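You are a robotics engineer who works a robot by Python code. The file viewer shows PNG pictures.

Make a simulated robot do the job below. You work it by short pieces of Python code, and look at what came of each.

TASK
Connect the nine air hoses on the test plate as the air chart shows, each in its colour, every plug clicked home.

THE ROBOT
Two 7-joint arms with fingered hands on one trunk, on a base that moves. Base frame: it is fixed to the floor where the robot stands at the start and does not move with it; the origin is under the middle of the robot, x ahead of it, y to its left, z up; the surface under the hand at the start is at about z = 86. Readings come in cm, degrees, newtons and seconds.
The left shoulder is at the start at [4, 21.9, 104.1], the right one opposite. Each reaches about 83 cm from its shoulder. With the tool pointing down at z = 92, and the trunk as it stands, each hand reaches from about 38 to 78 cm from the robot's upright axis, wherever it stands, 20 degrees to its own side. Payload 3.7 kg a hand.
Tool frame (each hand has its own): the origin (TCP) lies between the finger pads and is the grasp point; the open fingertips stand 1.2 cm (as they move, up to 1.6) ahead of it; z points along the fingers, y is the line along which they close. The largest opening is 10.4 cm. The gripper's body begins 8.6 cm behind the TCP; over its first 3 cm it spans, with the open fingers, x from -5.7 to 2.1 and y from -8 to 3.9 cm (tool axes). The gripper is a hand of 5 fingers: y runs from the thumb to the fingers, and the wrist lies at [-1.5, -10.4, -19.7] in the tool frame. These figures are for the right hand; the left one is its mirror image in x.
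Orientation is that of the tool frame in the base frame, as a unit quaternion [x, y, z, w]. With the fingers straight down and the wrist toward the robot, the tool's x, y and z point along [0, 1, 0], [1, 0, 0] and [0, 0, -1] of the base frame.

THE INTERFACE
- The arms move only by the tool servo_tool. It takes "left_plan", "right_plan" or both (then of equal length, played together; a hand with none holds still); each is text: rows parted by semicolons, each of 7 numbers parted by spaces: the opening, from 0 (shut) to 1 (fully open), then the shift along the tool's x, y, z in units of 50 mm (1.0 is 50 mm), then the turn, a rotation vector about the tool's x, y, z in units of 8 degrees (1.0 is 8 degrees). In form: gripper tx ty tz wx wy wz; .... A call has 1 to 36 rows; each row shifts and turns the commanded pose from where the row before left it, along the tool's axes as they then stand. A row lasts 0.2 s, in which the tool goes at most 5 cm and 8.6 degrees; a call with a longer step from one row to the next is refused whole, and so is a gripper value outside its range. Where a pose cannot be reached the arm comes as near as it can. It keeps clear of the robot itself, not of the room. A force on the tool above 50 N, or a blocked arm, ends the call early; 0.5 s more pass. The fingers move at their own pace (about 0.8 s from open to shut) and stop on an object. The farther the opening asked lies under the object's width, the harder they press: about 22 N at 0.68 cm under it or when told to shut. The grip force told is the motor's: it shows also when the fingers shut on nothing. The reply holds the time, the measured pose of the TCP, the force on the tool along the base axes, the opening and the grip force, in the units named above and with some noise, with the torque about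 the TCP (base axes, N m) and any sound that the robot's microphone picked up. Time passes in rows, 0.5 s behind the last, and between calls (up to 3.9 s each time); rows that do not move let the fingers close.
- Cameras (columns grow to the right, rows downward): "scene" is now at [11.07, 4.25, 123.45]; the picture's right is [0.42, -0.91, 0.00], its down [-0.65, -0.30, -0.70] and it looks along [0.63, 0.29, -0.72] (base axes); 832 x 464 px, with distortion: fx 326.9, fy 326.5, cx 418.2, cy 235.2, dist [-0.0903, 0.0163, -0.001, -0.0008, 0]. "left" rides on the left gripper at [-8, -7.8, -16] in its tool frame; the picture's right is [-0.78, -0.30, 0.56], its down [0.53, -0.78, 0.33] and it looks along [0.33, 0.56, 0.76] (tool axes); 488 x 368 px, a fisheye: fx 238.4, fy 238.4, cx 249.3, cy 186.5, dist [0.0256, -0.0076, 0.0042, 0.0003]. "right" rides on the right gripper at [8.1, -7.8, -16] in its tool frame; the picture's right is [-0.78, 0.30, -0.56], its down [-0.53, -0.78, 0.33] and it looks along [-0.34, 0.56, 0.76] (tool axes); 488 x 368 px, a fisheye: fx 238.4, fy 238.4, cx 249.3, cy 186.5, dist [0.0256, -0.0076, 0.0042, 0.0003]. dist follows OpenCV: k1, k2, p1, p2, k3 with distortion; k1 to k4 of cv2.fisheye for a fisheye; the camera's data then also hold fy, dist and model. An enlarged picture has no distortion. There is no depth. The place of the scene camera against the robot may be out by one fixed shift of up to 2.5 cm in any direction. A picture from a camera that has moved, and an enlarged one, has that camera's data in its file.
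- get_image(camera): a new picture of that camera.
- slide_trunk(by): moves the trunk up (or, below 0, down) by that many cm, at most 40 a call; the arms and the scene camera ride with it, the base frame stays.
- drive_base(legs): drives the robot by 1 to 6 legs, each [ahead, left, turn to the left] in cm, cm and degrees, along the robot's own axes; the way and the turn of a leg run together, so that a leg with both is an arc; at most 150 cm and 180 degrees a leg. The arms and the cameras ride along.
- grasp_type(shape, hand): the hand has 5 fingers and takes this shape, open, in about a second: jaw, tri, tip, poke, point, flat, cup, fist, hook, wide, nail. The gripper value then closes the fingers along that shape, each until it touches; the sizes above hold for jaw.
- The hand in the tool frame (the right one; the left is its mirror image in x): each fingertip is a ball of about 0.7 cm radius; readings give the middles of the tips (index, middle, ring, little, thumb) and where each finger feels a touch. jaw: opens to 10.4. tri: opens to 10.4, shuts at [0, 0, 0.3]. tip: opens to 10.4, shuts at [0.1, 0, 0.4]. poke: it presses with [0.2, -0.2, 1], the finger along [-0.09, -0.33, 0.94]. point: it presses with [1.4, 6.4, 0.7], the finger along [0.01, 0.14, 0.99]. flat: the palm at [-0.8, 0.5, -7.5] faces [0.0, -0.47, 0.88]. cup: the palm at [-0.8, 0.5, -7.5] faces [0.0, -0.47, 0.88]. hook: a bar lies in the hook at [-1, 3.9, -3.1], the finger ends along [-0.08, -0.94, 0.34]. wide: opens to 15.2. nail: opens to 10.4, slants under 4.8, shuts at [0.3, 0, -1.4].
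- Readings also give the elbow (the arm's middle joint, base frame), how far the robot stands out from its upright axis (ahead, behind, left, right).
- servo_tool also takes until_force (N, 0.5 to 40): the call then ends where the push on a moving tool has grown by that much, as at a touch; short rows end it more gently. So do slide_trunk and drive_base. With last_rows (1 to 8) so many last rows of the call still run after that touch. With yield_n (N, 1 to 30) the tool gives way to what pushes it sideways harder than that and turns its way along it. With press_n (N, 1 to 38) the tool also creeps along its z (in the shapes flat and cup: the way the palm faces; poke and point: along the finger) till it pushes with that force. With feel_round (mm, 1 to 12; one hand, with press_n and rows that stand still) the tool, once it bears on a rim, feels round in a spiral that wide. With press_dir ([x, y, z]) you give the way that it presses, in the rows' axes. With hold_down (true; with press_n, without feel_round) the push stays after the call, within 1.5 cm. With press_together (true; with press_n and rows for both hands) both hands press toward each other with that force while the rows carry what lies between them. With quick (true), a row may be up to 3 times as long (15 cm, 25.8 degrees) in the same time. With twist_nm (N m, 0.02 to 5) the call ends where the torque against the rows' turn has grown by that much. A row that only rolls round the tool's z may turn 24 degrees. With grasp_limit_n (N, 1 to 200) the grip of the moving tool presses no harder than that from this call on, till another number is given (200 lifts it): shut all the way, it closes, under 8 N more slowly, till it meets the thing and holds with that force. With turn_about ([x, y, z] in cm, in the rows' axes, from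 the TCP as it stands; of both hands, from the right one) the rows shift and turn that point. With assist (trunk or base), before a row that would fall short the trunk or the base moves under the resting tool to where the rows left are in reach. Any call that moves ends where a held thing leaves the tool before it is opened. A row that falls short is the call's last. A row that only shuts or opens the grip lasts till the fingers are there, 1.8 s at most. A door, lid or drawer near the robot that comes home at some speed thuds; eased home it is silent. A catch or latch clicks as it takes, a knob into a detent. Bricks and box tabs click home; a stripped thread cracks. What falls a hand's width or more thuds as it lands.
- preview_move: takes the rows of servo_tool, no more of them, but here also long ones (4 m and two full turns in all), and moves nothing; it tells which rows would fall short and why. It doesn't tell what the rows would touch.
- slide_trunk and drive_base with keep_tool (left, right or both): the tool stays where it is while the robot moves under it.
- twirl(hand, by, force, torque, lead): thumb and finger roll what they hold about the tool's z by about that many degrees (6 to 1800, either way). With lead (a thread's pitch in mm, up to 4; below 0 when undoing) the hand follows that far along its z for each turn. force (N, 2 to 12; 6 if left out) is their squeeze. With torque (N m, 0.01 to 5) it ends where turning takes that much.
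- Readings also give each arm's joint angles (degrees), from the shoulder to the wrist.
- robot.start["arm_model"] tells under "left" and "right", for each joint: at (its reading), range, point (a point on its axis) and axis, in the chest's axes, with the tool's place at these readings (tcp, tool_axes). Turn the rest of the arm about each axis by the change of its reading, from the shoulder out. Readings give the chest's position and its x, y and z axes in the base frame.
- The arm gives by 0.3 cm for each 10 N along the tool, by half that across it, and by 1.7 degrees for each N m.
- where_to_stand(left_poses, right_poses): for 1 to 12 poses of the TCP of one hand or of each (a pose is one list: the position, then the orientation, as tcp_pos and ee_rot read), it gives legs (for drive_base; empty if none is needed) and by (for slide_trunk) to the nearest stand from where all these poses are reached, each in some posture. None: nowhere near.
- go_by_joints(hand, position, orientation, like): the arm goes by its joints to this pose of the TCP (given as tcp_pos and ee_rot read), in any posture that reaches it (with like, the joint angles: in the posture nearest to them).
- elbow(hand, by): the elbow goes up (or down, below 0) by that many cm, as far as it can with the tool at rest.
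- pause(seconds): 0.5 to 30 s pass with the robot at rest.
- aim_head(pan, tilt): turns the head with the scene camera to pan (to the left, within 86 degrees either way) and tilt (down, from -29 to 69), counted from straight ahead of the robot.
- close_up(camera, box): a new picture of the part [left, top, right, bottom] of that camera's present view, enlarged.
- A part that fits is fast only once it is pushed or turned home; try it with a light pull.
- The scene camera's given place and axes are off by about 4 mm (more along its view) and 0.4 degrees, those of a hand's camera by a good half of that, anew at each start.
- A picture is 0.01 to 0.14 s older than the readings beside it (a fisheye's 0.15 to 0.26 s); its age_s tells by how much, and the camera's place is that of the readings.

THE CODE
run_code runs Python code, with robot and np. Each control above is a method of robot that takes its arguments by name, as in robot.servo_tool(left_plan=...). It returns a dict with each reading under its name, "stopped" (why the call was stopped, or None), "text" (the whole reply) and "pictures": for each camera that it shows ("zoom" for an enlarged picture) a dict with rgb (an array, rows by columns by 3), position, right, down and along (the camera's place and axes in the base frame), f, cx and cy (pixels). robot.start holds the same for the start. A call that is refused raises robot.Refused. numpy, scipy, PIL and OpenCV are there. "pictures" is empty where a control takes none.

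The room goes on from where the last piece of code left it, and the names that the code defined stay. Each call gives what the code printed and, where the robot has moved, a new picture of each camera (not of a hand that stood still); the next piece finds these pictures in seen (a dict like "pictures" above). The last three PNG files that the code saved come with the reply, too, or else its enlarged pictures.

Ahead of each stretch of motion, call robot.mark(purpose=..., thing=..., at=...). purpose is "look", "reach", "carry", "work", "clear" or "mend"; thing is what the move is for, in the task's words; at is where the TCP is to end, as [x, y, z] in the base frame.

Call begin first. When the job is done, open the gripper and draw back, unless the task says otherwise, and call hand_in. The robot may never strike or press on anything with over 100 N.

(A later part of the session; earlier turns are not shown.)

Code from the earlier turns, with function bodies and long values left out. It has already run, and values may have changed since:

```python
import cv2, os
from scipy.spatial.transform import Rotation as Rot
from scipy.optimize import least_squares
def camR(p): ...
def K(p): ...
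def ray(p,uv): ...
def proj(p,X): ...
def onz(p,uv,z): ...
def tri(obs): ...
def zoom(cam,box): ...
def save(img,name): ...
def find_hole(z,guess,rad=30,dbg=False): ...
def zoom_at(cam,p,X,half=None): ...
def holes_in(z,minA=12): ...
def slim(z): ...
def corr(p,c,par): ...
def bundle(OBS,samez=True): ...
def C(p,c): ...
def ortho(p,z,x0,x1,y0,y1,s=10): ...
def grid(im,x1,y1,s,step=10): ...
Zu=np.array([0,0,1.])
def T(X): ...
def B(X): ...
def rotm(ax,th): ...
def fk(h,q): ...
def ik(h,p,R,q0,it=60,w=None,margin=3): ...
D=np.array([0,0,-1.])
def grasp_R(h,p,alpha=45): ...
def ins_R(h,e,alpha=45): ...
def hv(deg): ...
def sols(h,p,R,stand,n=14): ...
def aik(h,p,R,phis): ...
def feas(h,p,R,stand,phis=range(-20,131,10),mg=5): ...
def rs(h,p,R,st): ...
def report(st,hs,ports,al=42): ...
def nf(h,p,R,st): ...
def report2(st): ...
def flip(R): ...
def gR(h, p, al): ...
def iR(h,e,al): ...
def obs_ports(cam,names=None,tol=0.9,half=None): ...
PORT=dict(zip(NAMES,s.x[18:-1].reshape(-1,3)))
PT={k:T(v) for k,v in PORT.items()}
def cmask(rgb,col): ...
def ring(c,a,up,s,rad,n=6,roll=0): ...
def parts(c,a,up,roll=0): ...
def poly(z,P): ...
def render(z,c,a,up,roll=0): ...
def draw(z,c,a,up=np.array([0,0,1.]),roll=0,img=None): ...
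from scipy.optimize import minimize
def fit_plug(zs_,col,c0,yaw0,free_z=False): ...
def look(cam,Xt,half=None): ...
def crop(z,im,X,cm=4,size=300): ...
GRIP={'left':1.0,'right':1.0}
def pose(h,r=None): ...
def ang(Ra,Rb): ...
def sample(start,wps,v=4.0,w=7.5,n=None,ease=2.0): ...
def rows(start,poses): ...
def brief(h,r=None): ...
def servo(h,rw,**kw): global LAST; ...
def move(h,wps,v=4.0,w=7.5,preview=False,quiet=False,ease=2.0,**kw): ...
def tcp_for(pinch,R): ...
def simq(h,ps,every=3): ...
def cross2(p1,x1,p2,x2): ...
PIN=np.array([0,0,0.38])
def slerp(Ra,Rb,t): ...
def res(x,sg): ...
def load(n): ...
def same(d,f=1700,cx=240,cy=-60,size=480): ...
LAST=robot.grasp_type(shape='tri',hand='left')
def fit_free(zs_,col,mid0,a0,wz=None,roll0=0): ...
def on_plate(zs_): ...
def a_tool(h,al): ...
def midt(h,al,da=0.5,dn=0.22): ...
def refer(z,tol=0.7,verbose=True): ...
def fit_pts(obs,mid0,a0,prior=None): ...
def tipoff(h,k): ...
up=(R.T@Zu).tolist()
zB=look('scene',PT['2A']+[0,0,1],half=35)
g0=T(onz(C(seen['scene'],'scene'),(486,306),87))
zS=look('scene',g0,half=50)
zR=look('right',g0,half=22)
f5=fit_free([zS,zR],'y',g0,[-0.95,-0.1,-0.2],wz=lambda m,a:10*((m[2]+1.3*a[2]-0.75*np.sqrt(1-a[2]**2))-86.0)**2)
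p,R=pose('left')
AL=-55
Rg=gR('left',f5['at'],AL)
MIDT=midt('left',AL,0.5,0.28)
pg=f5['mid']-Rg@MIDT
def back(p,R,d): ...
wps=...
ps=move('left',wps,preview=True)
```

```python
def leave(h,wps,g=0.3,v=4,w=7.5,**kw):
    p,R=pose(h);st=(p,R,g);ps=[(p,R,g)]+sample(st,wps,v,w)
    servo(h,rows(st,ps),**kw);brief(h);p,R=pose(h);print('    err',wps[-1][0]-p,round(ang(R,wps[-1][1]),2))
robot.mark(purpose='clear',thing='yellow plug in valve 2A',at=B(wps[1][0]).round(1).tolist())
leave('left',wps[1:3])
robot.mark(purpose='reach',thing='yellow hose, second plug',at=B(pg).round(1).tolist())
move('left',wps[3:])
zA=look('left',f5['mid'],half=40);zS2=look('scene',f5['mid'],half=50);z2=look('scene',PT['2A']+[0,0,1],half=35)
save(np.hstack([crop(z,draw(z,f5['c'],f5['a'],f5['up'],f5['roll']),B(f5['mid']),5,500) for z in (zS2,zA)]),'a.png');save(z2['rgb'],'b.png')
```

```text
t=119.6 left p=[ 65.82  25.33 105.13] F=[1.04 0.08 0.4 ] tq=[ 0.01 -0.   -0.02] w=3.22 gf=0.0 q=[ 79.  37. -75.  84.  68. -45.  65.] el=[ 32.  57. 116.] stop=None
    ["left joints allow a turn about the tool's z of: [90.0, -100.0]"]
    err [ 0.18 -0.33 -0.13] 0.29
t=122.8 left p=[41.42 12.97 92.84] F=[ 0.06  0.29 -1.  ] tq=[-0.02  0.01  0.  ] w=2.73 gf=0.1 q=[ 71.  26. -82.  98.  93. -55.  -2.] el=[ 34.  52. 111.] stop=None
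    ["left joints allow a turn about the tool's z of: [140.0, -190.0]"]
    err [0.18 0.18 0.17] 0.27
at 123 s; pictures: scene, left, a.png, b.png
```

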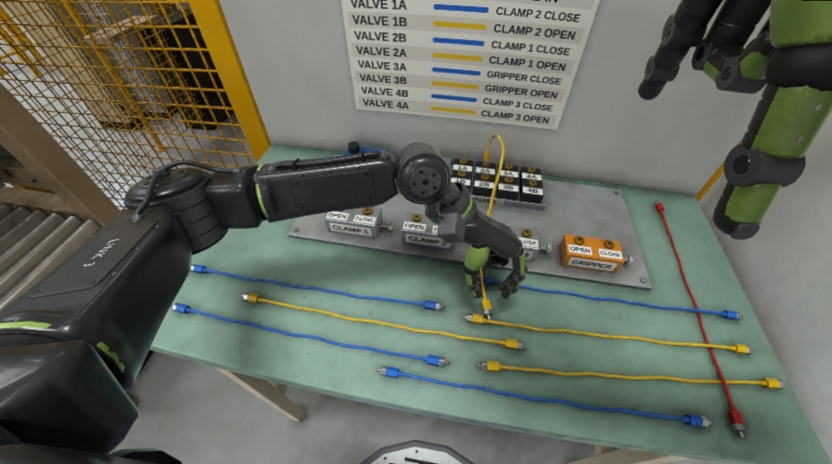

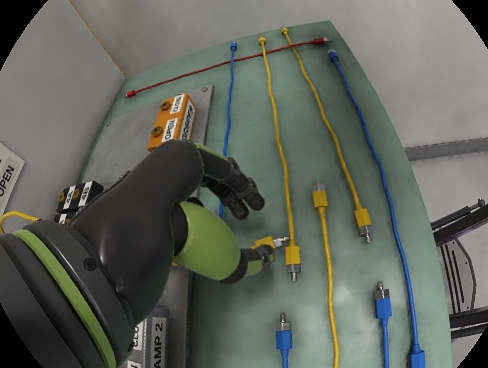

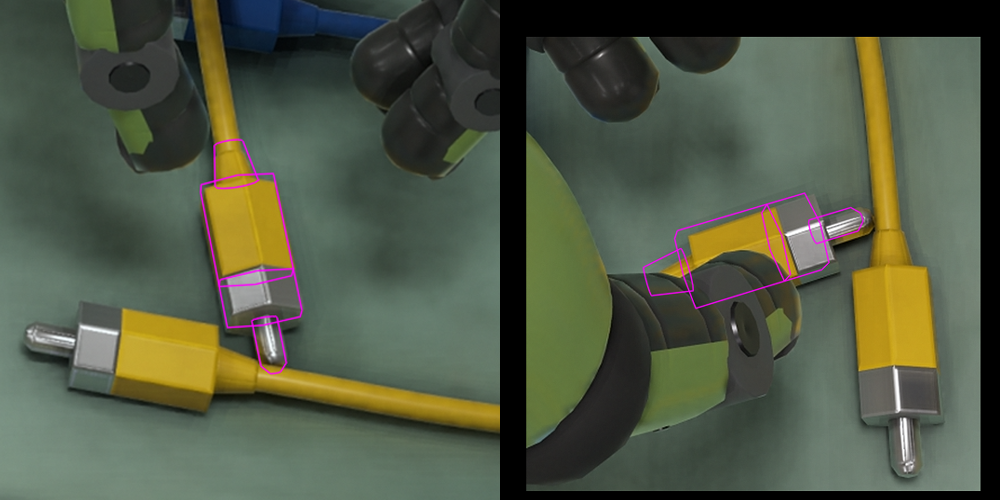

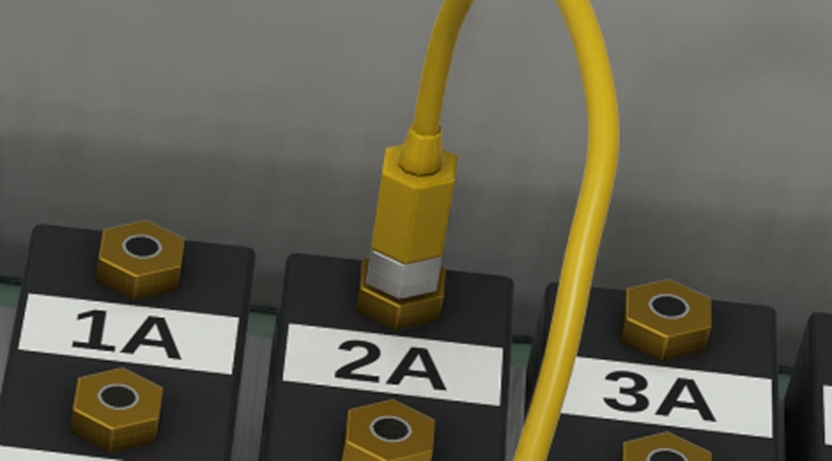

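```python
def hmask(rgb):
    im=cv2.GaussianBlur(rgb,(0,0),1).astype(float);r,g,b=im[...,0],im[...,1],im[...,2]
    mx=im.max(2);mn=im.min(2)
    dark=(mx<88)&((mx-mn)<0.22*mx+4)&((g-r)<0.13*g+2)
    lime=(g>1.08*r)&(b<0.72*g)&(r>b*1.05)
    return cv2.morphologyEx((dark|lime).astype(np.uint8),cv2.MORPH_OPEN,np.ones((5,5),np.uint8))>0
def fit_free(zs_,col,mid0,a0,wz=None,roll0=0,occl=True,reg=0.0):
    ws=[]
    for z in zs_:
        m=cmask(z['rgb'],col);w=1-2*m.astype(np.float32)
        if occl:
            hm=cv2.dilate(hmask(z['rgb']).astype(np.uint8),np.ones((5,5),np.uint8))>0
            w[hm&~m]=0.02
        ws.append(cv2.GaussianBlur(w,(0,0),1.2))
    a0=np.array(a0,float)/np.linalg.norm(a0);e1=np.cross(a0,[0.3,0.5,0.8]);e1/=np.linalg.norm(e1);e2=np.cross(a0,e1);mid0=np.array(mid0,float)
    def geo(x):
        a=a0+0.4*(x[3]*e1+x[4]*e2);return mid0+x[:3],a/np.linalg.norm(a)
    def cost(x):
        m_,a=geo(x);c=B(m_+1.3*a);t=0
        for z,w in zip(zs_,ws):
            t+=float((render(z,c,B(a),B(e1),x[5])*w).sum())/(z['f']/np.linalg.norm(c-z['position']))**2
        return t+(wz(m_,a) if wz else 0)+reg*(x[:5]**2).sum()
    best=None
    for r0_ in (0,0.5):
        x0=np.zeros(6) if best is None else best.x.copy();x0[5]+=r0_
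        for st_ in (0.3,0.15):
            o=minimize(cost,x0,method='Nelder-Mead',options=dict(initial_simplex=np.r_[[x0],x0+st_*np.eye(6)],xatol=4e-3,fatol=1e-3,maxfev=350));x0=o.x
        if best is None or o.fun<best.fun: best=o
    o=best;m_,a=geo(o.x);return dict(mid=m_,at=a,c=B(m_+1.3*a),a=B(a),up=B(e1),roll=o.x[5],cost=o.fun)
def show(f,zs_,cm=4,size=450,name='a.png'):
    save(np.hstack([crop(z,draw(z,f['c'],f['a'],f.get('up',Zu),f['roll']),B(f['mid']),cm,size) for z in zs_]),name)
f6=fit_free([zS2,zA],'y',f5['mid'],f5['at']);print(f6['mid'],f6['at'],f6['cost']);show(f6,[zS2,zA])
# check the hand camera on the flat neighbour
zN=look('left',[39.2,14.6,86.75],half=40);print(fit_plug([zN],'y',np.array([39.2,14.6]),90)['mid'],fit_plug([zS2],'y',np.array([39.2,14.6]),90)['mid'])
```

```text
[41.55 12.7  87.14] [-0.96 -0.28 -0.1 ] -3.943372748188379
[39.15 14.6  86.72] [39.37 14.55 86.72]
at 123 s; pictures: a.png
```

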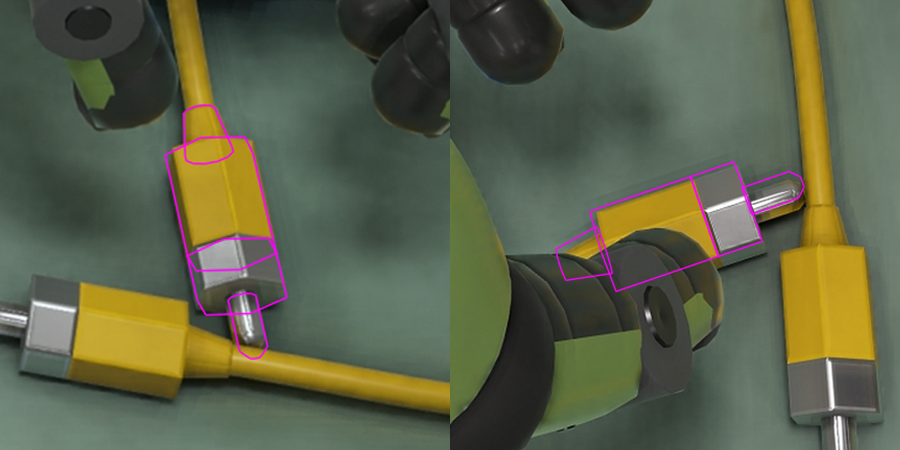

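```python
def cropz(z,X,cm=4,size=450):
    uv=proj(z,X);h=cm*z['f']/np.linalg.norm(X-z['position']);s_=size/(2*h)
    q=dict(z);q['rgb']=crop(z,z['rgb'],X,cm,size);q['f']=z['f']*s_;q['cx']=size/2+s_*(z['cx']-uv[0]);q['cy']=size/2+s_*(z['cy']-uv[1]);return q
def shifted(z,dT): q=dict(z);q['position']=z['position']+B(dT);return q
zS3=shifted(zS2,[-0.22,0.05,0])
c1=cropz(zS3,B(f6['mid']+[-0.22,0.05,0]));c2=cropz(zA,B(f6['mid']))
for nm,a_,b_ in (('tip',(250,346),(355,191)),('ridge joint',(238,237),(251,210)),('ridge front',(243,263),(295,194)),('ridge rear',(222,135),(155,240))):
    X,e=tri([(c1,a_),(c2,b_)]);print(nm,T(X),np.round(e,2))
f6=fit_free([zS3,zA],'y',f5['mid']+[-.2,0,0],f5['at']);print(f6['mid'],f6['at'],f6['cost']);show(f6,[zS3,zA])
```

```text
tip [39.32 12.21 86.87] [0.01 0.01]
ridge joint [41.04 12.55 87.33] [0.01 0.01]
ridge front [40.16 12.56 88.07] [0.01 0.01]
ridge rear [42.66 13.01 87.76] [0.04 0.04]
[41.6  12.69 86.74] [-0.95 -0.28 -0.12] -4.33286897191112
at 123 s; pictures: a.png
```

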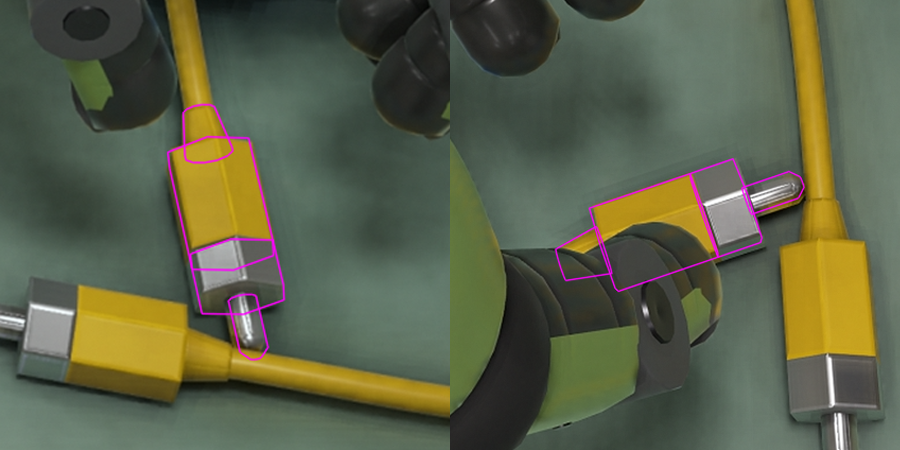

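```python
def pickR(h,a,al,rho):
    R=gR(h,a,al);a=np.array(a,float)/np.linalg.norm(a)
    c=[rotm(a,s_*np.radians(rho))@R for s_ in(1,-1)]
    return max(c,key=lambda Q:Q[2,1])   # fingers' side up, thumb side down
def tips(h):
    p,R=pose(h);return (p+np.array(LAST[h+'_fingertips'])@R.T)[[0,1,4]]
AL=-60;a_=np.array([-0.957,-0.28,-0.08]);mid=np.array([41.57,12.7,86.85])
Rg=pickR('left',a_,AL,5.5);MIDT=midt('left',AL,0.5,0.28)+[0,-0.05,0]
pg=mid-Rg@MIDT
move('left',[(pg+[0,0,2.0],Rg,0.24),(pg+[0,0,-0.1],Rg,0.24)],v=1.5,w=5,until_force=2.5)
print(tips('left'));p,R=pose('left');print('mid in tool',R.T@(mid-p),MIDT)
zA=look('left',mid,half=40);zS2=look('scene',mid,half=45);save(np.hstack([same(zA),crop(zS2,zS2['rgb'],B(mid),4,480)]),'a.png')
```

```text
t=126.0 left p=[42.4  12.85 87.58] F=[ 0.62 -0.44 -0.2 ] tq=[ 0.02 -0.01  0.02] w=2.46 gf=0.1 q=[ 61.  24. -79.  86. 103. -54. -22.] el=[ 32.  51. 106.] stop=stopped in row 6 (left hand): the force on the tool changed by as much as was asked; the commanded pose now lies on the row's line, as far along as the tool got
    ['left_touch: [-, -, -, -, [0.51, -2.14, 1.25]]', "left joints allow a turn about the tool's z of: [80.0, -200.0]", "stopped in row 6 (left hand): the force on the tool changed by as much as was asked; the commanded pose now lies on the row's line, as far along as the tool got"]
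    err [-0.37 -0.04 -0.51] 0.35
[[42.01 10.61 87.77]
 [43.56 11.01 87.03]
 [41.73 14.68 87.18]]
mid in tool [-0.45 -0.14  1.01] [-0.29 -0.05  0.49]
at 126 s; pictures: scene, left, a.png
```

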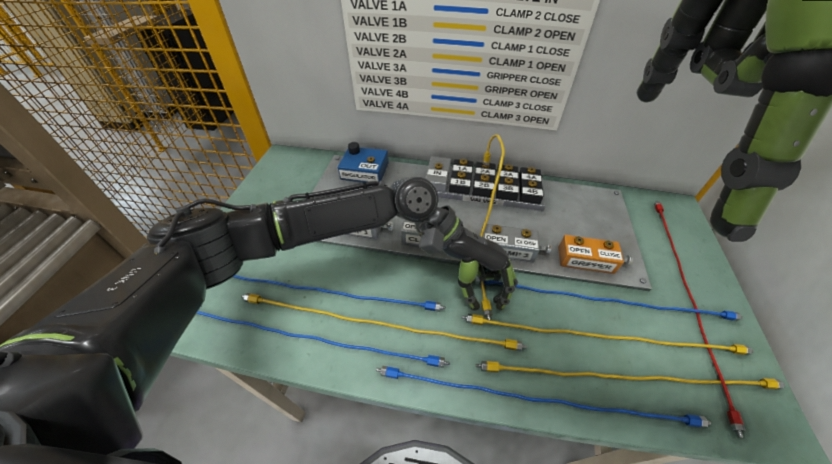

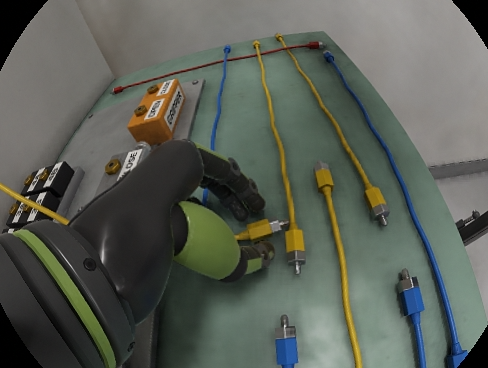

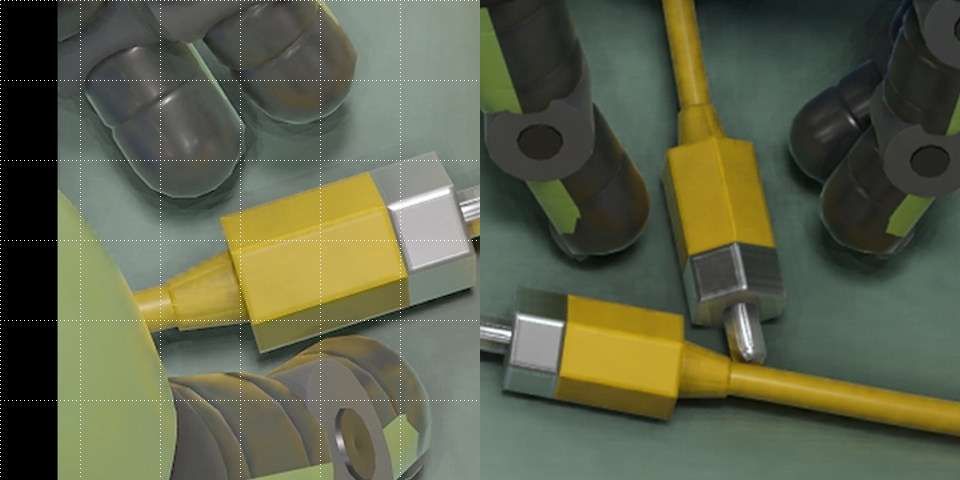

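```python
p,R=pose('left');Rg=pickR('left',a_,AL,1.2)
th=p+R@np.array([0.5,-2.14,1.25]);q=th-Rg@np.array([0.5,-2.14,1.25]);ah=np.array([a_[0],a_[1],0]);ah/=np.linalg.norm(ah)
d=(Rg.T@(mid-q))-MIDT;q=q+ah*(d@a_tool('left',AL))+Rg[:,1]*d[1]*np.array([1,1,0]);print(q-p)
move('left',[(q+[0,0,0.05],Rg,0.24)],v=0.3,w=2.5,ease=0.5);print(tips('left'))
p,R=pose('left');dn=(R.T@D).tolist()
servo('left',rows((p,R),[(p,R,0.24),(p,R,0.24),(p,R,0.0),(p,R,0.0),(p,R,0.0)]),grasp_limit_n=8,press_n=2,press_dir=dn);brief('left');print(tips('left'),LAST['left_fingertips'])
zA=look('left',mid,half=40);zS2=look('scene',mid,half=45);save(np.hstack([same(zA),crop(zS2,zS2['rgb'],B(mid),4,480)]),'a.png')
```

```text
[-0.38 -0.06 -0.14]
t=127.2 left p=[41.99 12.88 87.5 ] F=[1.45 0.09 2.8 ] tq=[-0.01 -0.02  0.  ] w=2.4 gf=0.0 q=[ 63.  23. -81.  87. 100. -55. -16.] el=[ 33.  51. 107.] stop=None
    ['left_touch: [-, [1.31, 1.58, 1.13], -, -, -]', "left joints allow a turn about the tool's z of: [80.0, -190.0]"]
    err [ 0.03 -0.09 -0.01] 0.45
[[41.62 10.63 87.56]
 [43.09 11.28 86.81]
 [41.3  14.73 87.22]]
t=129.1 left p=[41.8  12.92 87.64] F=[-1.13 -0.47  1.6 ] tq=[-0.01  0.    0.01] w=0.52 gf=7.8 q=[ 63.  23. -81.  87. 100. -55. -16.] el=[ 33.  51. 107.] stop=None
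    ['left_mean force: [0.38, -0.17, 2.6]', 'left_touch: [[-0.73, 0.41, 0.63], [0.9, 0.84, 0.67], -, -, [0.17, -0.73, 0.62]]', 'right_mean force: [-0.15, 0.01, -0.05]', "left joints allow a turn about the tool's z of: [80.0, -190.0]"]
[[41.09 11.84 87.71]
 [42.77 11.91 86.91]
 [41.43 14.04 87.31]] [[-0.91, 0.85, 0.38], [0.91, 1.22, 0.41], [2.5, -0.68, -5.89], [3.66, -0.74, -6.48], [0.08, -1.18, 0.29]]
at 129 s; pictures: scene, left, a.png
```

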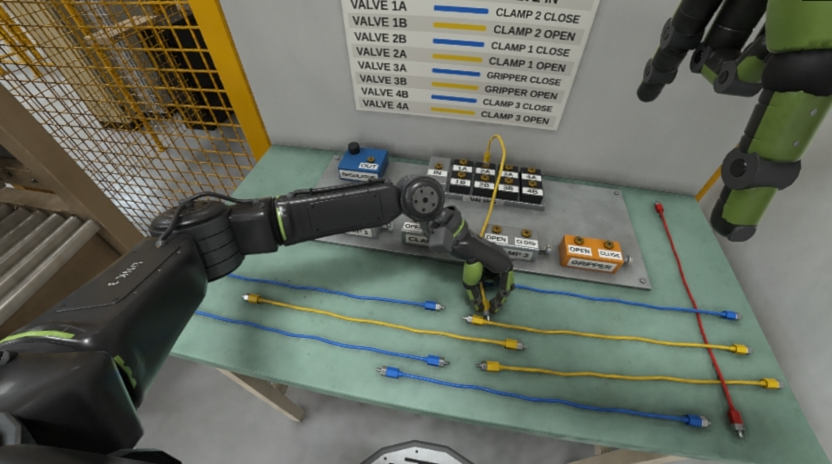

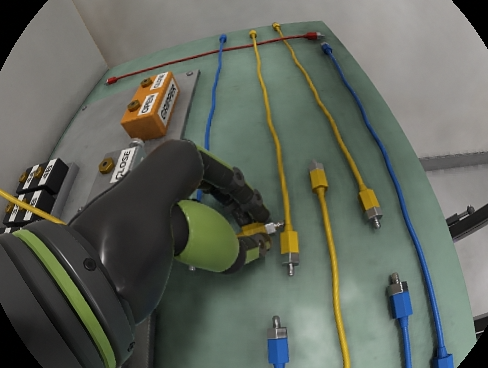

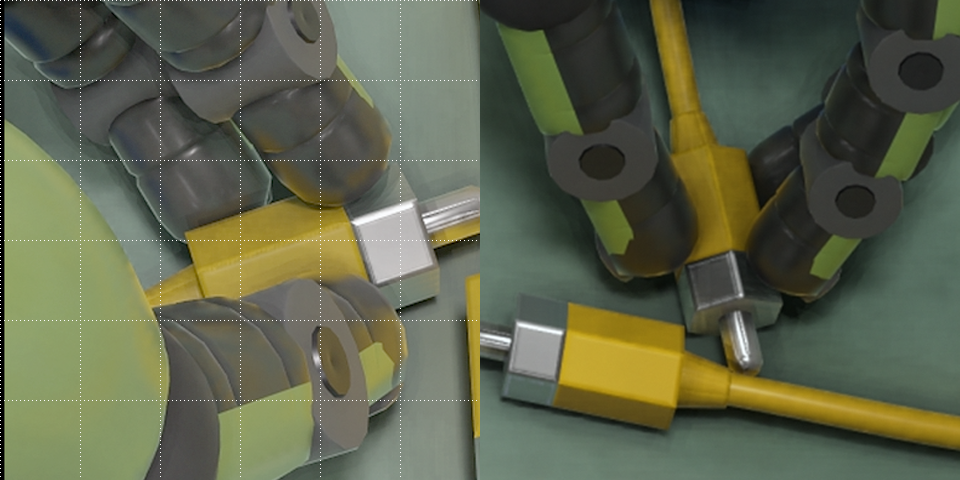

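```python
robot.mark(purpose='carry',thing='yellow hose plug to CLAMP 1 OPEN',at=B(PT['C1O']+[0,0,1.8]).round(1).tolist())
t=[same(zA)];p,R=pose('left')
servo('left',rows((p,R),[(p+[0.2*dz,0,dz],R,0.0) for dz in (0.3,0.8,1.5)]));brief('left');print(LAST['left_fingertips'])
p,R=pose('left');zA=look('left',p+R@PIN,half=40);t.append(same(zA));zS2=look('scene',p,half=45);t.append(crop(zS2,zS2['rgb'],B(p),4,480))
save(np.hstack(t),'a.png')
```

```text
t=130.2 left p=[42.19 12.94 89.04] F=[ 0.14  0.17 -0.9 ] tq=[-0.05  0.01 -0.03] w=0.58 gf=8.3 q=[ 65.  24. -80.  88. 101. -56. -15.] el=[ 33.  51. 108.] stop=None
    ['left_touch: [[-0.71, 0.4, 0.53], [0.8, 0.59, 0.34], -, -, [0.08, -0.7, 0.63]]', "left joints allow a turn about the tool's z of: [80.0, -190.0]"]
[[-0.91, 0.85, 0.38], [0.74, 1.18, 0.36], [2.47, -0.46, -6.5], [3.74, -0.52, -7.16], [-0.1, -1.16, 0.32]]
at 130 s; pictures: scene, left, a.png
```

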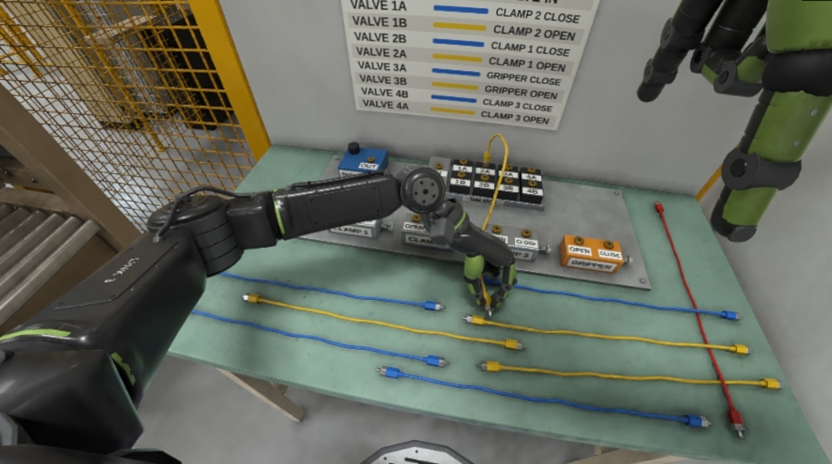

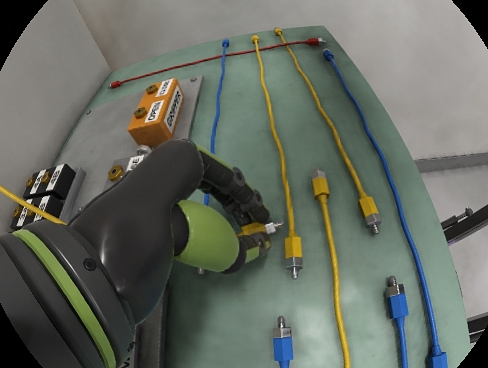

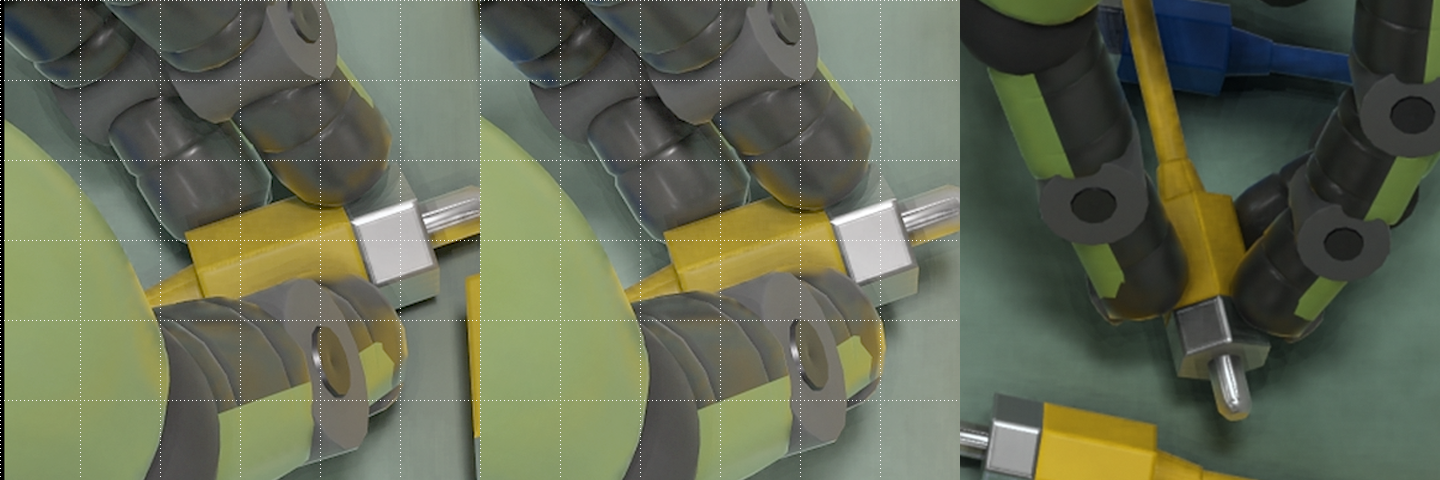

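```python
CMD={}
def start_of(h):
    p,R=pose(h)
    if h in CMD and np.linalg.norm(CMD[h][0]-p)<0.6 and ang(CMD[h][1],R)<1.5: return CMD[h]
    return p,R
def play(h,ps,quiet=False,**kw):
    st=start_of(h);servo(h,rows(st,ps),**kw)
    if LAST['stopped'] or 'press_n' in kw or 'yield_n' in kw: CMD.pop(h,None)
    else: CMD[h]=ps[-1][:2]
    if not quiet:
        brief(h);p,R=pose(h);print('    err',ps[-1][0]-p,round(ang(R,ps[-1][1]),2))
def move(h,wps,v=4.0,w=7.5,preview=False,quiet=False,ease=2.0,pre=(),**kw):
    st=(*start_of(h),pre[-1] if len(pre) else GRIP[h]);ps=[(st[0],st[1],g) for g in pre]+sample(st,wps,v,w,ease=ease)
    if preview:
        rw=rows(st,ps);print(len(rw),'rows:',robot.preview_move(**{h+'_plan':'; '.join(rw[:36])})['text'].split('\n')[0:3]);return ps
    play(h,ps,quiet,**kw);return LAST
p,R=pose('left');Ri=iR('left',hv(-35),AL);at=a_tool('left',AL)
MIDT=np.array([-0.1,0.0,0.75]);TIPT=MIDT+2.3*at
hover=PT['C1O']+[0,0,1.8]-Ri@TIPT
wps=[(p+[1.5,2,5],slerp(R,Ri,0.1),0),(np.array([48,29,100.]),slerp(R,Ri,0.6),0),(hover+[-1.5,-2,2],Ri,0),(hover,Ri,0)]
ps=move('left',wps,v=2.5,w=6,preview=True);simq('left',ps,4)
move('left',wps,v=2.5,w=6);print(LAST['left_fingertips'])
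p,R=pose('left')
zA=look('left',PT['C1O']+[0,0,2.5],half=45);save(zA['rgb'],'a.png')
zB=look('scene',PT['C1O']+[0,0,2],half=45);save(zB['rgb'],'b.png')
```

```text
20 rows: ['every row is in reach', 'left fingertips at the last pose, as now bent (base frame): [[44.6, 54.0, 95.2], [45.2, 53.3, 96.7], [41.1, 56.7, 101.6], [41.2, 56.8, 102.9], [45.6, 55.7, 95.9]]']
0 True [ 65.  24. -80.  88. 101. -57. -16.] [ 33.  51. 108.]
4 True [ 70.  33. -75.  98. 100. -58. -26.] [ 32.  55. 111.]
8 True [ 68.  47. -68. 107. 102. -55. -51.] [ 27.  62. 112.]
12 True [ 59.  59. -59. 106. 113. -53. -90.] [ 21.  66. 112.]
16 True [  47.   62.  -48.   91.  130.  -59. -138.] [ 18.  67. 110.]
19 True [  45.   58.  -47.   79.  132.  -66. -151.] [ 19.  66. 109.]
t=135.1 left p=[55.68 43.63 96.17] F=[-0.29  0.06 -1.1 ] tq=[ 0.01 -0.   -0.04] w=0.59 gf=8.4 q=[  44.   58.  -45.   80.  132.  -66. -150.] el=[ 19.  66. 109.] stop=None
    ['left_touch: [[-0.72, 0.41, 0.65], [0.85, 0.62, 0.57], -, -, [0.11, -0.65, 0.6]]', "left joints allow a turn about the tool's z of: [80.0, -160.0]"]
    err [0.14 0.06 0.09] 0.45
[[-0.91, 0.85, 0.38], [0.74, 1.18, 0.36], [2.47, -0.46, -6.5], [3.74, -0.52, -7.16], [-0.08, -1.15, 0.27]]
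at 135 s; pictures: scene, left, a.png, b.png
```

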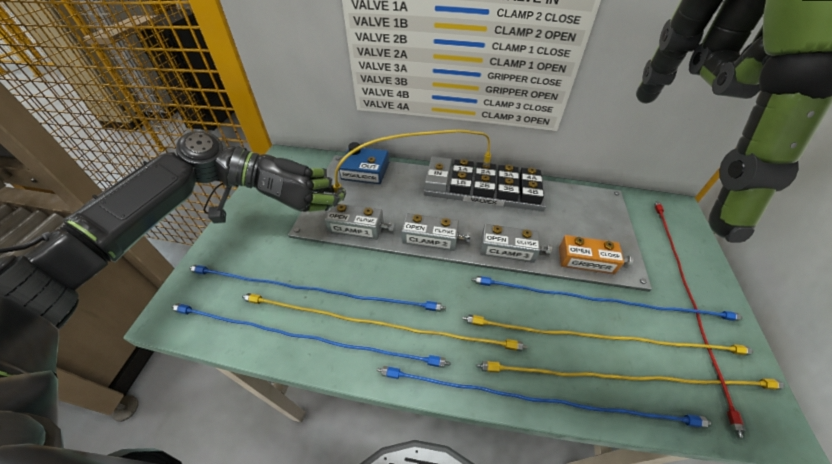

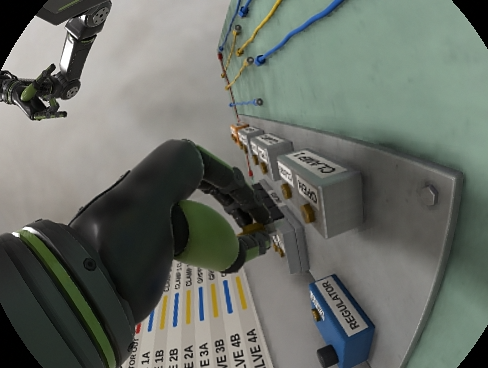

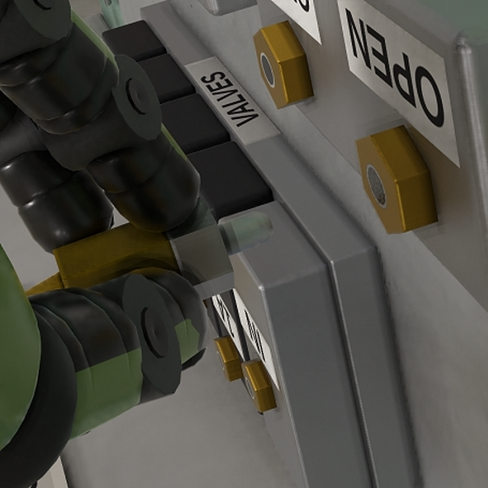

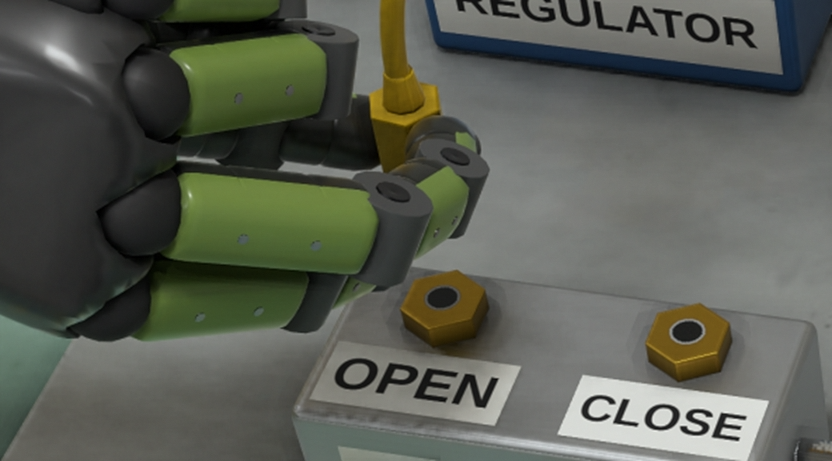

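```python
zBr=refer(zB);zAr=refer(zA)
print('hole in hand view',proj(zA,PORT['C1O']),proj(zA,PORT['C1C']))
def ptcost(obs,wt=20):
    def f(m,a):
        t=0
        for z,s_,uv in obs:
            P=B(m+(1.3+s_)*a);t+=wt*np.sum(((proj(z,P)-uv)/z['f']*np.linalg.norm(P-z['position']))**2)
        return t
    return f
def byhole(z,k,uv):
    d=PORT[k]-z['position'];L=np.linalg.norm(d);a=ray(z,uv);Rm=Rot.from_rotvec(np.cross(a,d/L)).as_matrix();q=dict(z)
    for n in('right','down','along'): q[n]=Rm@z[n]
    print('hole shift',T(d/L-a)*L);return q
zAr=byhole(zA,'C1O',(376,186))
fi=fit_free([zBr,zAr],'y',p+R@MIDT,R@at,wz=ptcost([(zAr,1.0,(274,224)),(zBr,-3.38,(399,72))]))
print(fi['cost'],fi['mid'],fi['at'],'tool',R.T@(fi['mid']-p),R.T@fi['at'],'tip-port',fi['mid']+2.3*fi['at']-PT['C1O']);show(fi,[zBr,zAr],4,500)
```

```text
refer ['C1O', 'C1C'] shift [0.01 0.02 0.01] rest 0.01
refer ['C1O', 'C1C'] shift [ 0.02  0.01 -0.  ] rest 0.0
hole in hand view [376.87 187.72] [268.09  71.02]
hole shift [ 0.03  0.02 -0.  ]
-1.070226833230202 [56.4  43.48 95.87] [-0.11  0.13 -0.99] tool [ 0.09 -0.28  0.74] [-0.93 -0.04  0.36] tip-port [-0.16  0.42  1.91]
at 135 s; pictures: a.png
```

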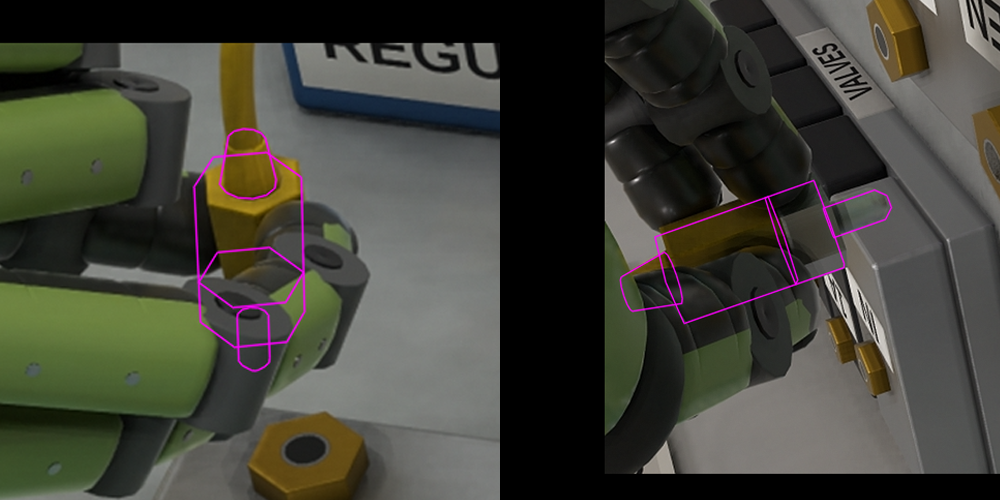

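```python
def bright(im,g=0.6): return (255*(im/255.)**g).astype(np.uint8)
def gridded(im,step=100):
    im=im.copy()
    for k in range(0,max(im.shape[:2]),step):
        if k<im.shape[0]: im[k,::5]=255;cv2.putText(im,str(k),(2,k+12),0,0.4,(255,255,255),1)
        if k<im.shape[1]: im[::5,k]=255;cv2.putText(im,str(k),(k+2,12),0,0.4,(255,255,255),1)
    return im
c1=cropz(zBr,B(fi['mid']),3,700);c2=cropz(zAr,B(fi['mid']),3,700)
save(gridded(bright(c1['rgb'])),'a.png');save(gridded(bright(c2['rgb'])),'b.png')
save(np.hstack([t[1],same(zA)]),'c.png')
```

```text
at 135 s; pictures: a.png, b.png, c.png
```

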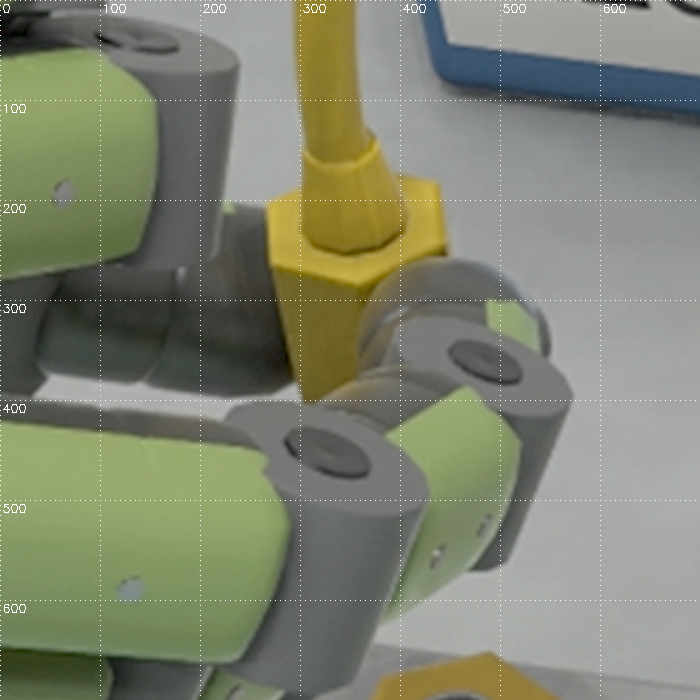

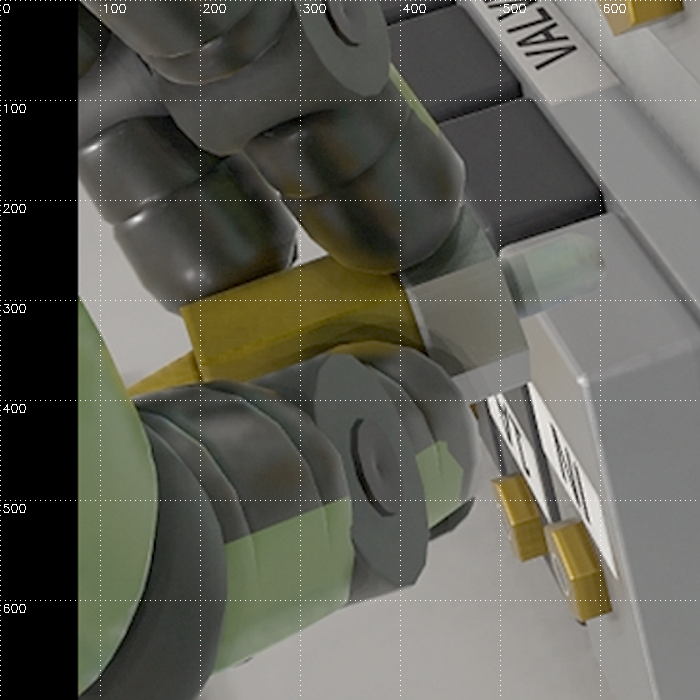

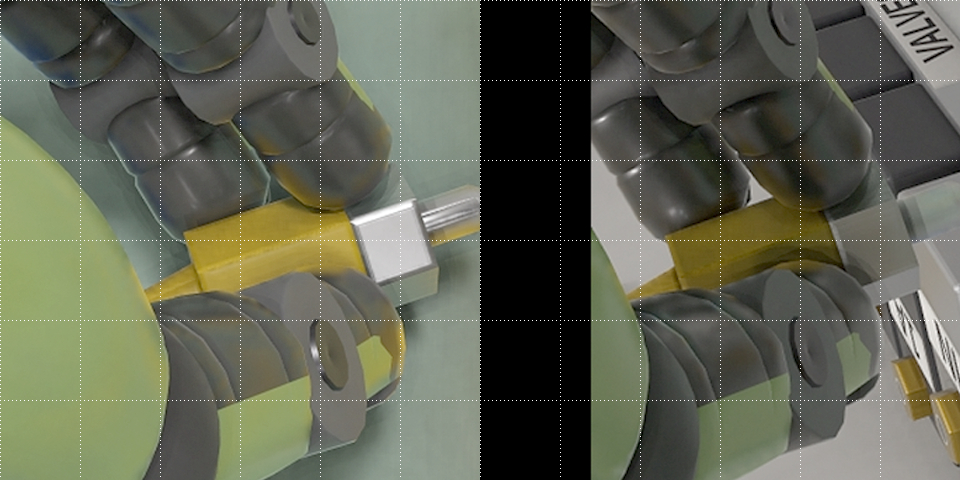

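```python
def fit_pts(obs,mid0,a0,prior=1.0,aprior=1.0):
    """obs: (picture, s from the front face or None = anywhere on that edge, vertex index or None = axis, uv, sigma px)"""
    a0=np.array(a0,float)/np.linalg.norm(a0);e1=np.cross(a0,[0.3,0.8,0.5]);e1/=np.linalg.norm(e1);e2=np.cross(a0,e1)
    def geo(x):
        a=a0+x[3]*e1+x[4]*e2;return mid0+x[:3],a/np.linalg.norm(a)
    def res(x):
        m_,a=geo(x);c=B(m_+1.3*a);r_=[]
        pt=lambda s_,i: c+B(a)*s_ if i is None else ring(c,B(a),B(e1),s_,.79,6,x[5])[i%6]
        for z,s_,i,uv,sg in obs:
            if s_ is None:
                u0,u1=proj(z,[pt(-2.6,i),pt(0,i)]);d=(u1-u0)/np.linalg.norm(u1-u0);r_.append((d[0]*(uv[1]-u0[1])-d[1]*(uv[0]-u0[0]))/sg)
            else: r_+=list((proj(z,pt(s_,i))-uv)/sg)
        return np.r_[r_,x[:3]/prior,x[3:5]/aprior]
    o=min((least_squares(res,[0,0,0,0,0,k*np.pi/3]) for k in range(6)),key=lambda o:o.cost)
    m_,a=geo(o.x);return dict(mid=m_,at=a,c=B(m_+1.3*a),a=B(a),up=B(e1),roll=o.x[5],cost=o.cost)
vv=[(266,205),(272,265),(362,286),(448,250),(440,183)]
ob=[(c1,-2.6,-i,uv,4) for i,uv in enumerate(vv)]+[(c1,None,-1,(304,403),3),(c1,-3.38,None,(338,148),4),(c2,1.0,None,(605,261),4),(c2,0,None,(505,288),5),(c2,None,None,(195,385),8)]
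fi=fit_pts(ob,p+R@MIDT,R@at)
def rep(fi,h,k):
    p,R=pose(h);print('cost %.1f'%fi['cost'],'axis',fi['at'],'| tool mid',R.T@(fi['mid']-p),'axis',R.T@fi['at'],'| tip-port',fi['mid']+2.3*fi['at']-PT[k])
rep(fi,'left','C1O');show(fi,[c1,c2],3,500)
```

```text
cost 6.6 axis [-0.03  0.01 -1.  ] | tool mid [ 0.16 -0.16  0.96] axis [-0.88  0.    0.48] | tip-port [ 0.13 -0.07  1.83]
at 135 s; pictures: a.png
```

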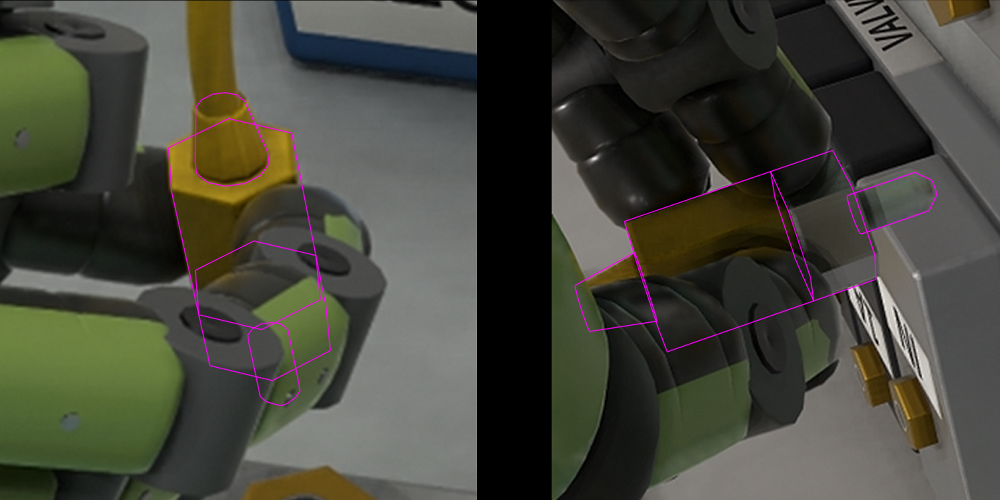

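```python
def set_inhand(h,fi):
    global TIPT,AXT
    p,R=pose(h);TIPT=R.T@(fi['mid']+2.3*fi['at']-p);AXT=R.T@fi['at']
def enter(h,k,upright=True):
    p,R=pose(h);pc,Rc=start_of(h);a=R@AXT;w_=np.cross(a,D)
    dR=Rot.from_rotvec(w_).as_matrix() if upright else np.eye(3)
    R2=dR@R;q=PT[k]-R2@TIPT           # wanted measured pose with the tip at the mouth
    q=q+(pc-p);R2=dR@Rc
    robot.mark(purpose='work',thing='plug into port '+k,at=B(q+[0,0,-1]).round(1).tolist())
    move(h,[(q+[0,0,0.7],R2,0),(q+[0,0,-0.75],R2,0)],v=0.5,w=3,until_force=4,ease=1)
    print('tip-port',tipoff(h,k))
def push(h,k,n=15,grip=13,nr=8,side=(0,0,0)):
    p,R=start_of(h);dn=(R.T@D).tolist();side=np.array(side,float)
    play(h,[(p+side*min(1,(i+1)/3),R,0) for i in range(nr)],press_n=n,press_dir=dn,grasp_limit_n=grip);print('tip-port',tipoff(h,k),LAST[h+'_fingertips'])
    return 'snap' in LAST['text'] or 'click' in LAST['text']
def tug(h,k):
    p,R=start_of(h);up=(R.T@Zu).tolist()
    play(h,[(p,R,0)]*5,press_n=2,press_dir=up);print('tip-port',tipoff(h,k))
def peek(h,k,hs=35):
    global zA,zB
    p,R=pose(h);zA=look(h,p+R@PIN,half=42);zB=look('scene',PT[k]+[0,0,1.5],half=hs+10)
    save(np.hstack([bright(zA['rgb'][:461],.75),zB['rgb']]),'a.png')
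set_inhand('left',fi);enter('left','C1O');peek('left','C1O')
```

```text
t=137.2 left p=[55.57 43.95 93.66] F=[ 0.19 -0.55  1.1 ] tq=[-0.01  0.01  0.  ] w=0.01 gf=7.2 q=[  40.   56.  -44.   78.  132.  -65. -156.] el=[ 19.  66. 107.] stop=stopped in row 7 (left hand): the held thing left the tool; the commanded pose is now the measured one
    ["left joints allow a turn about the tool's z of: [70.0, -170.0]", 'stopped in row 7 (left hand): the held thing left the tool; the commanded pose is now the measured one']
    err [ 0.03 -0.15 -0.01] 0.49
tip-port [ 0.11  0.2  -0.65]
at 138 s; pictures: scene, left, a.png
```

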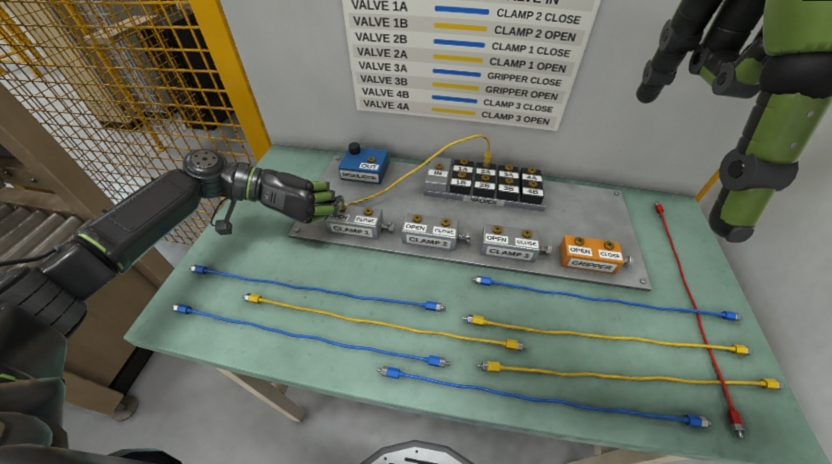

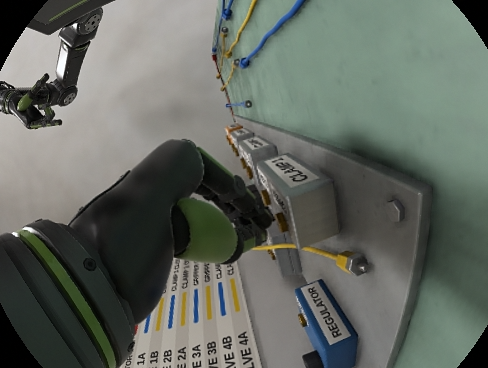

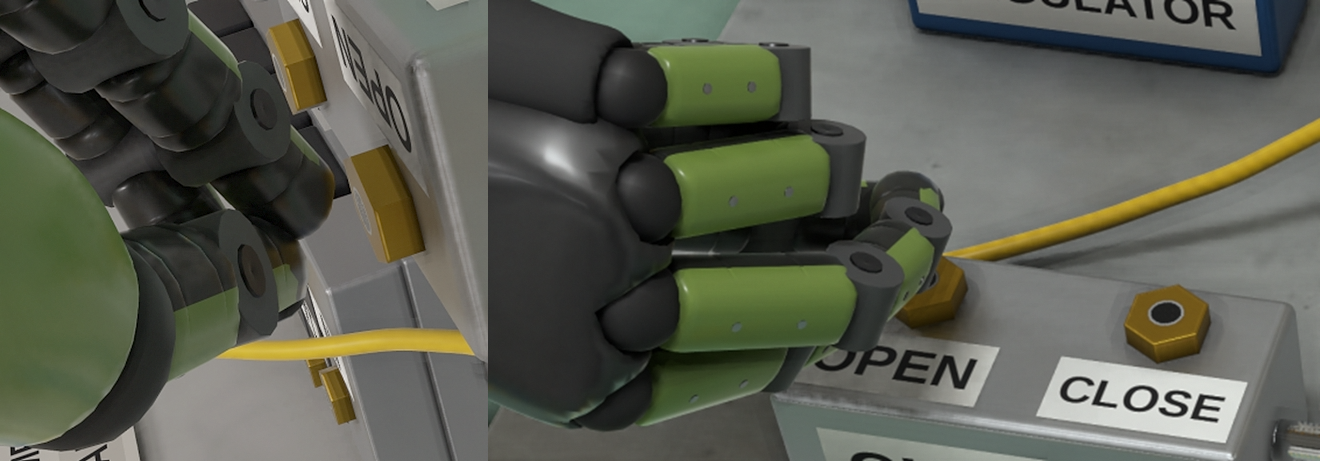

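```python
pl=C(seen['left'],'left');g0=T(onz(pl,(352,263),88.0));print(g0)
zA=look('left',g0,half=50);zR=look('right',g0,half=22);zS=look('scene',g0,half=60)
save(bright(zA['rgb'],.8),'a.png');save(zR['rgb'],'b.png');save(zS['rgb'],'c.png')
```

```text
[57.92 49.34 88.  ]
at 138 s; pictures: a.png, b.png, c.png
```

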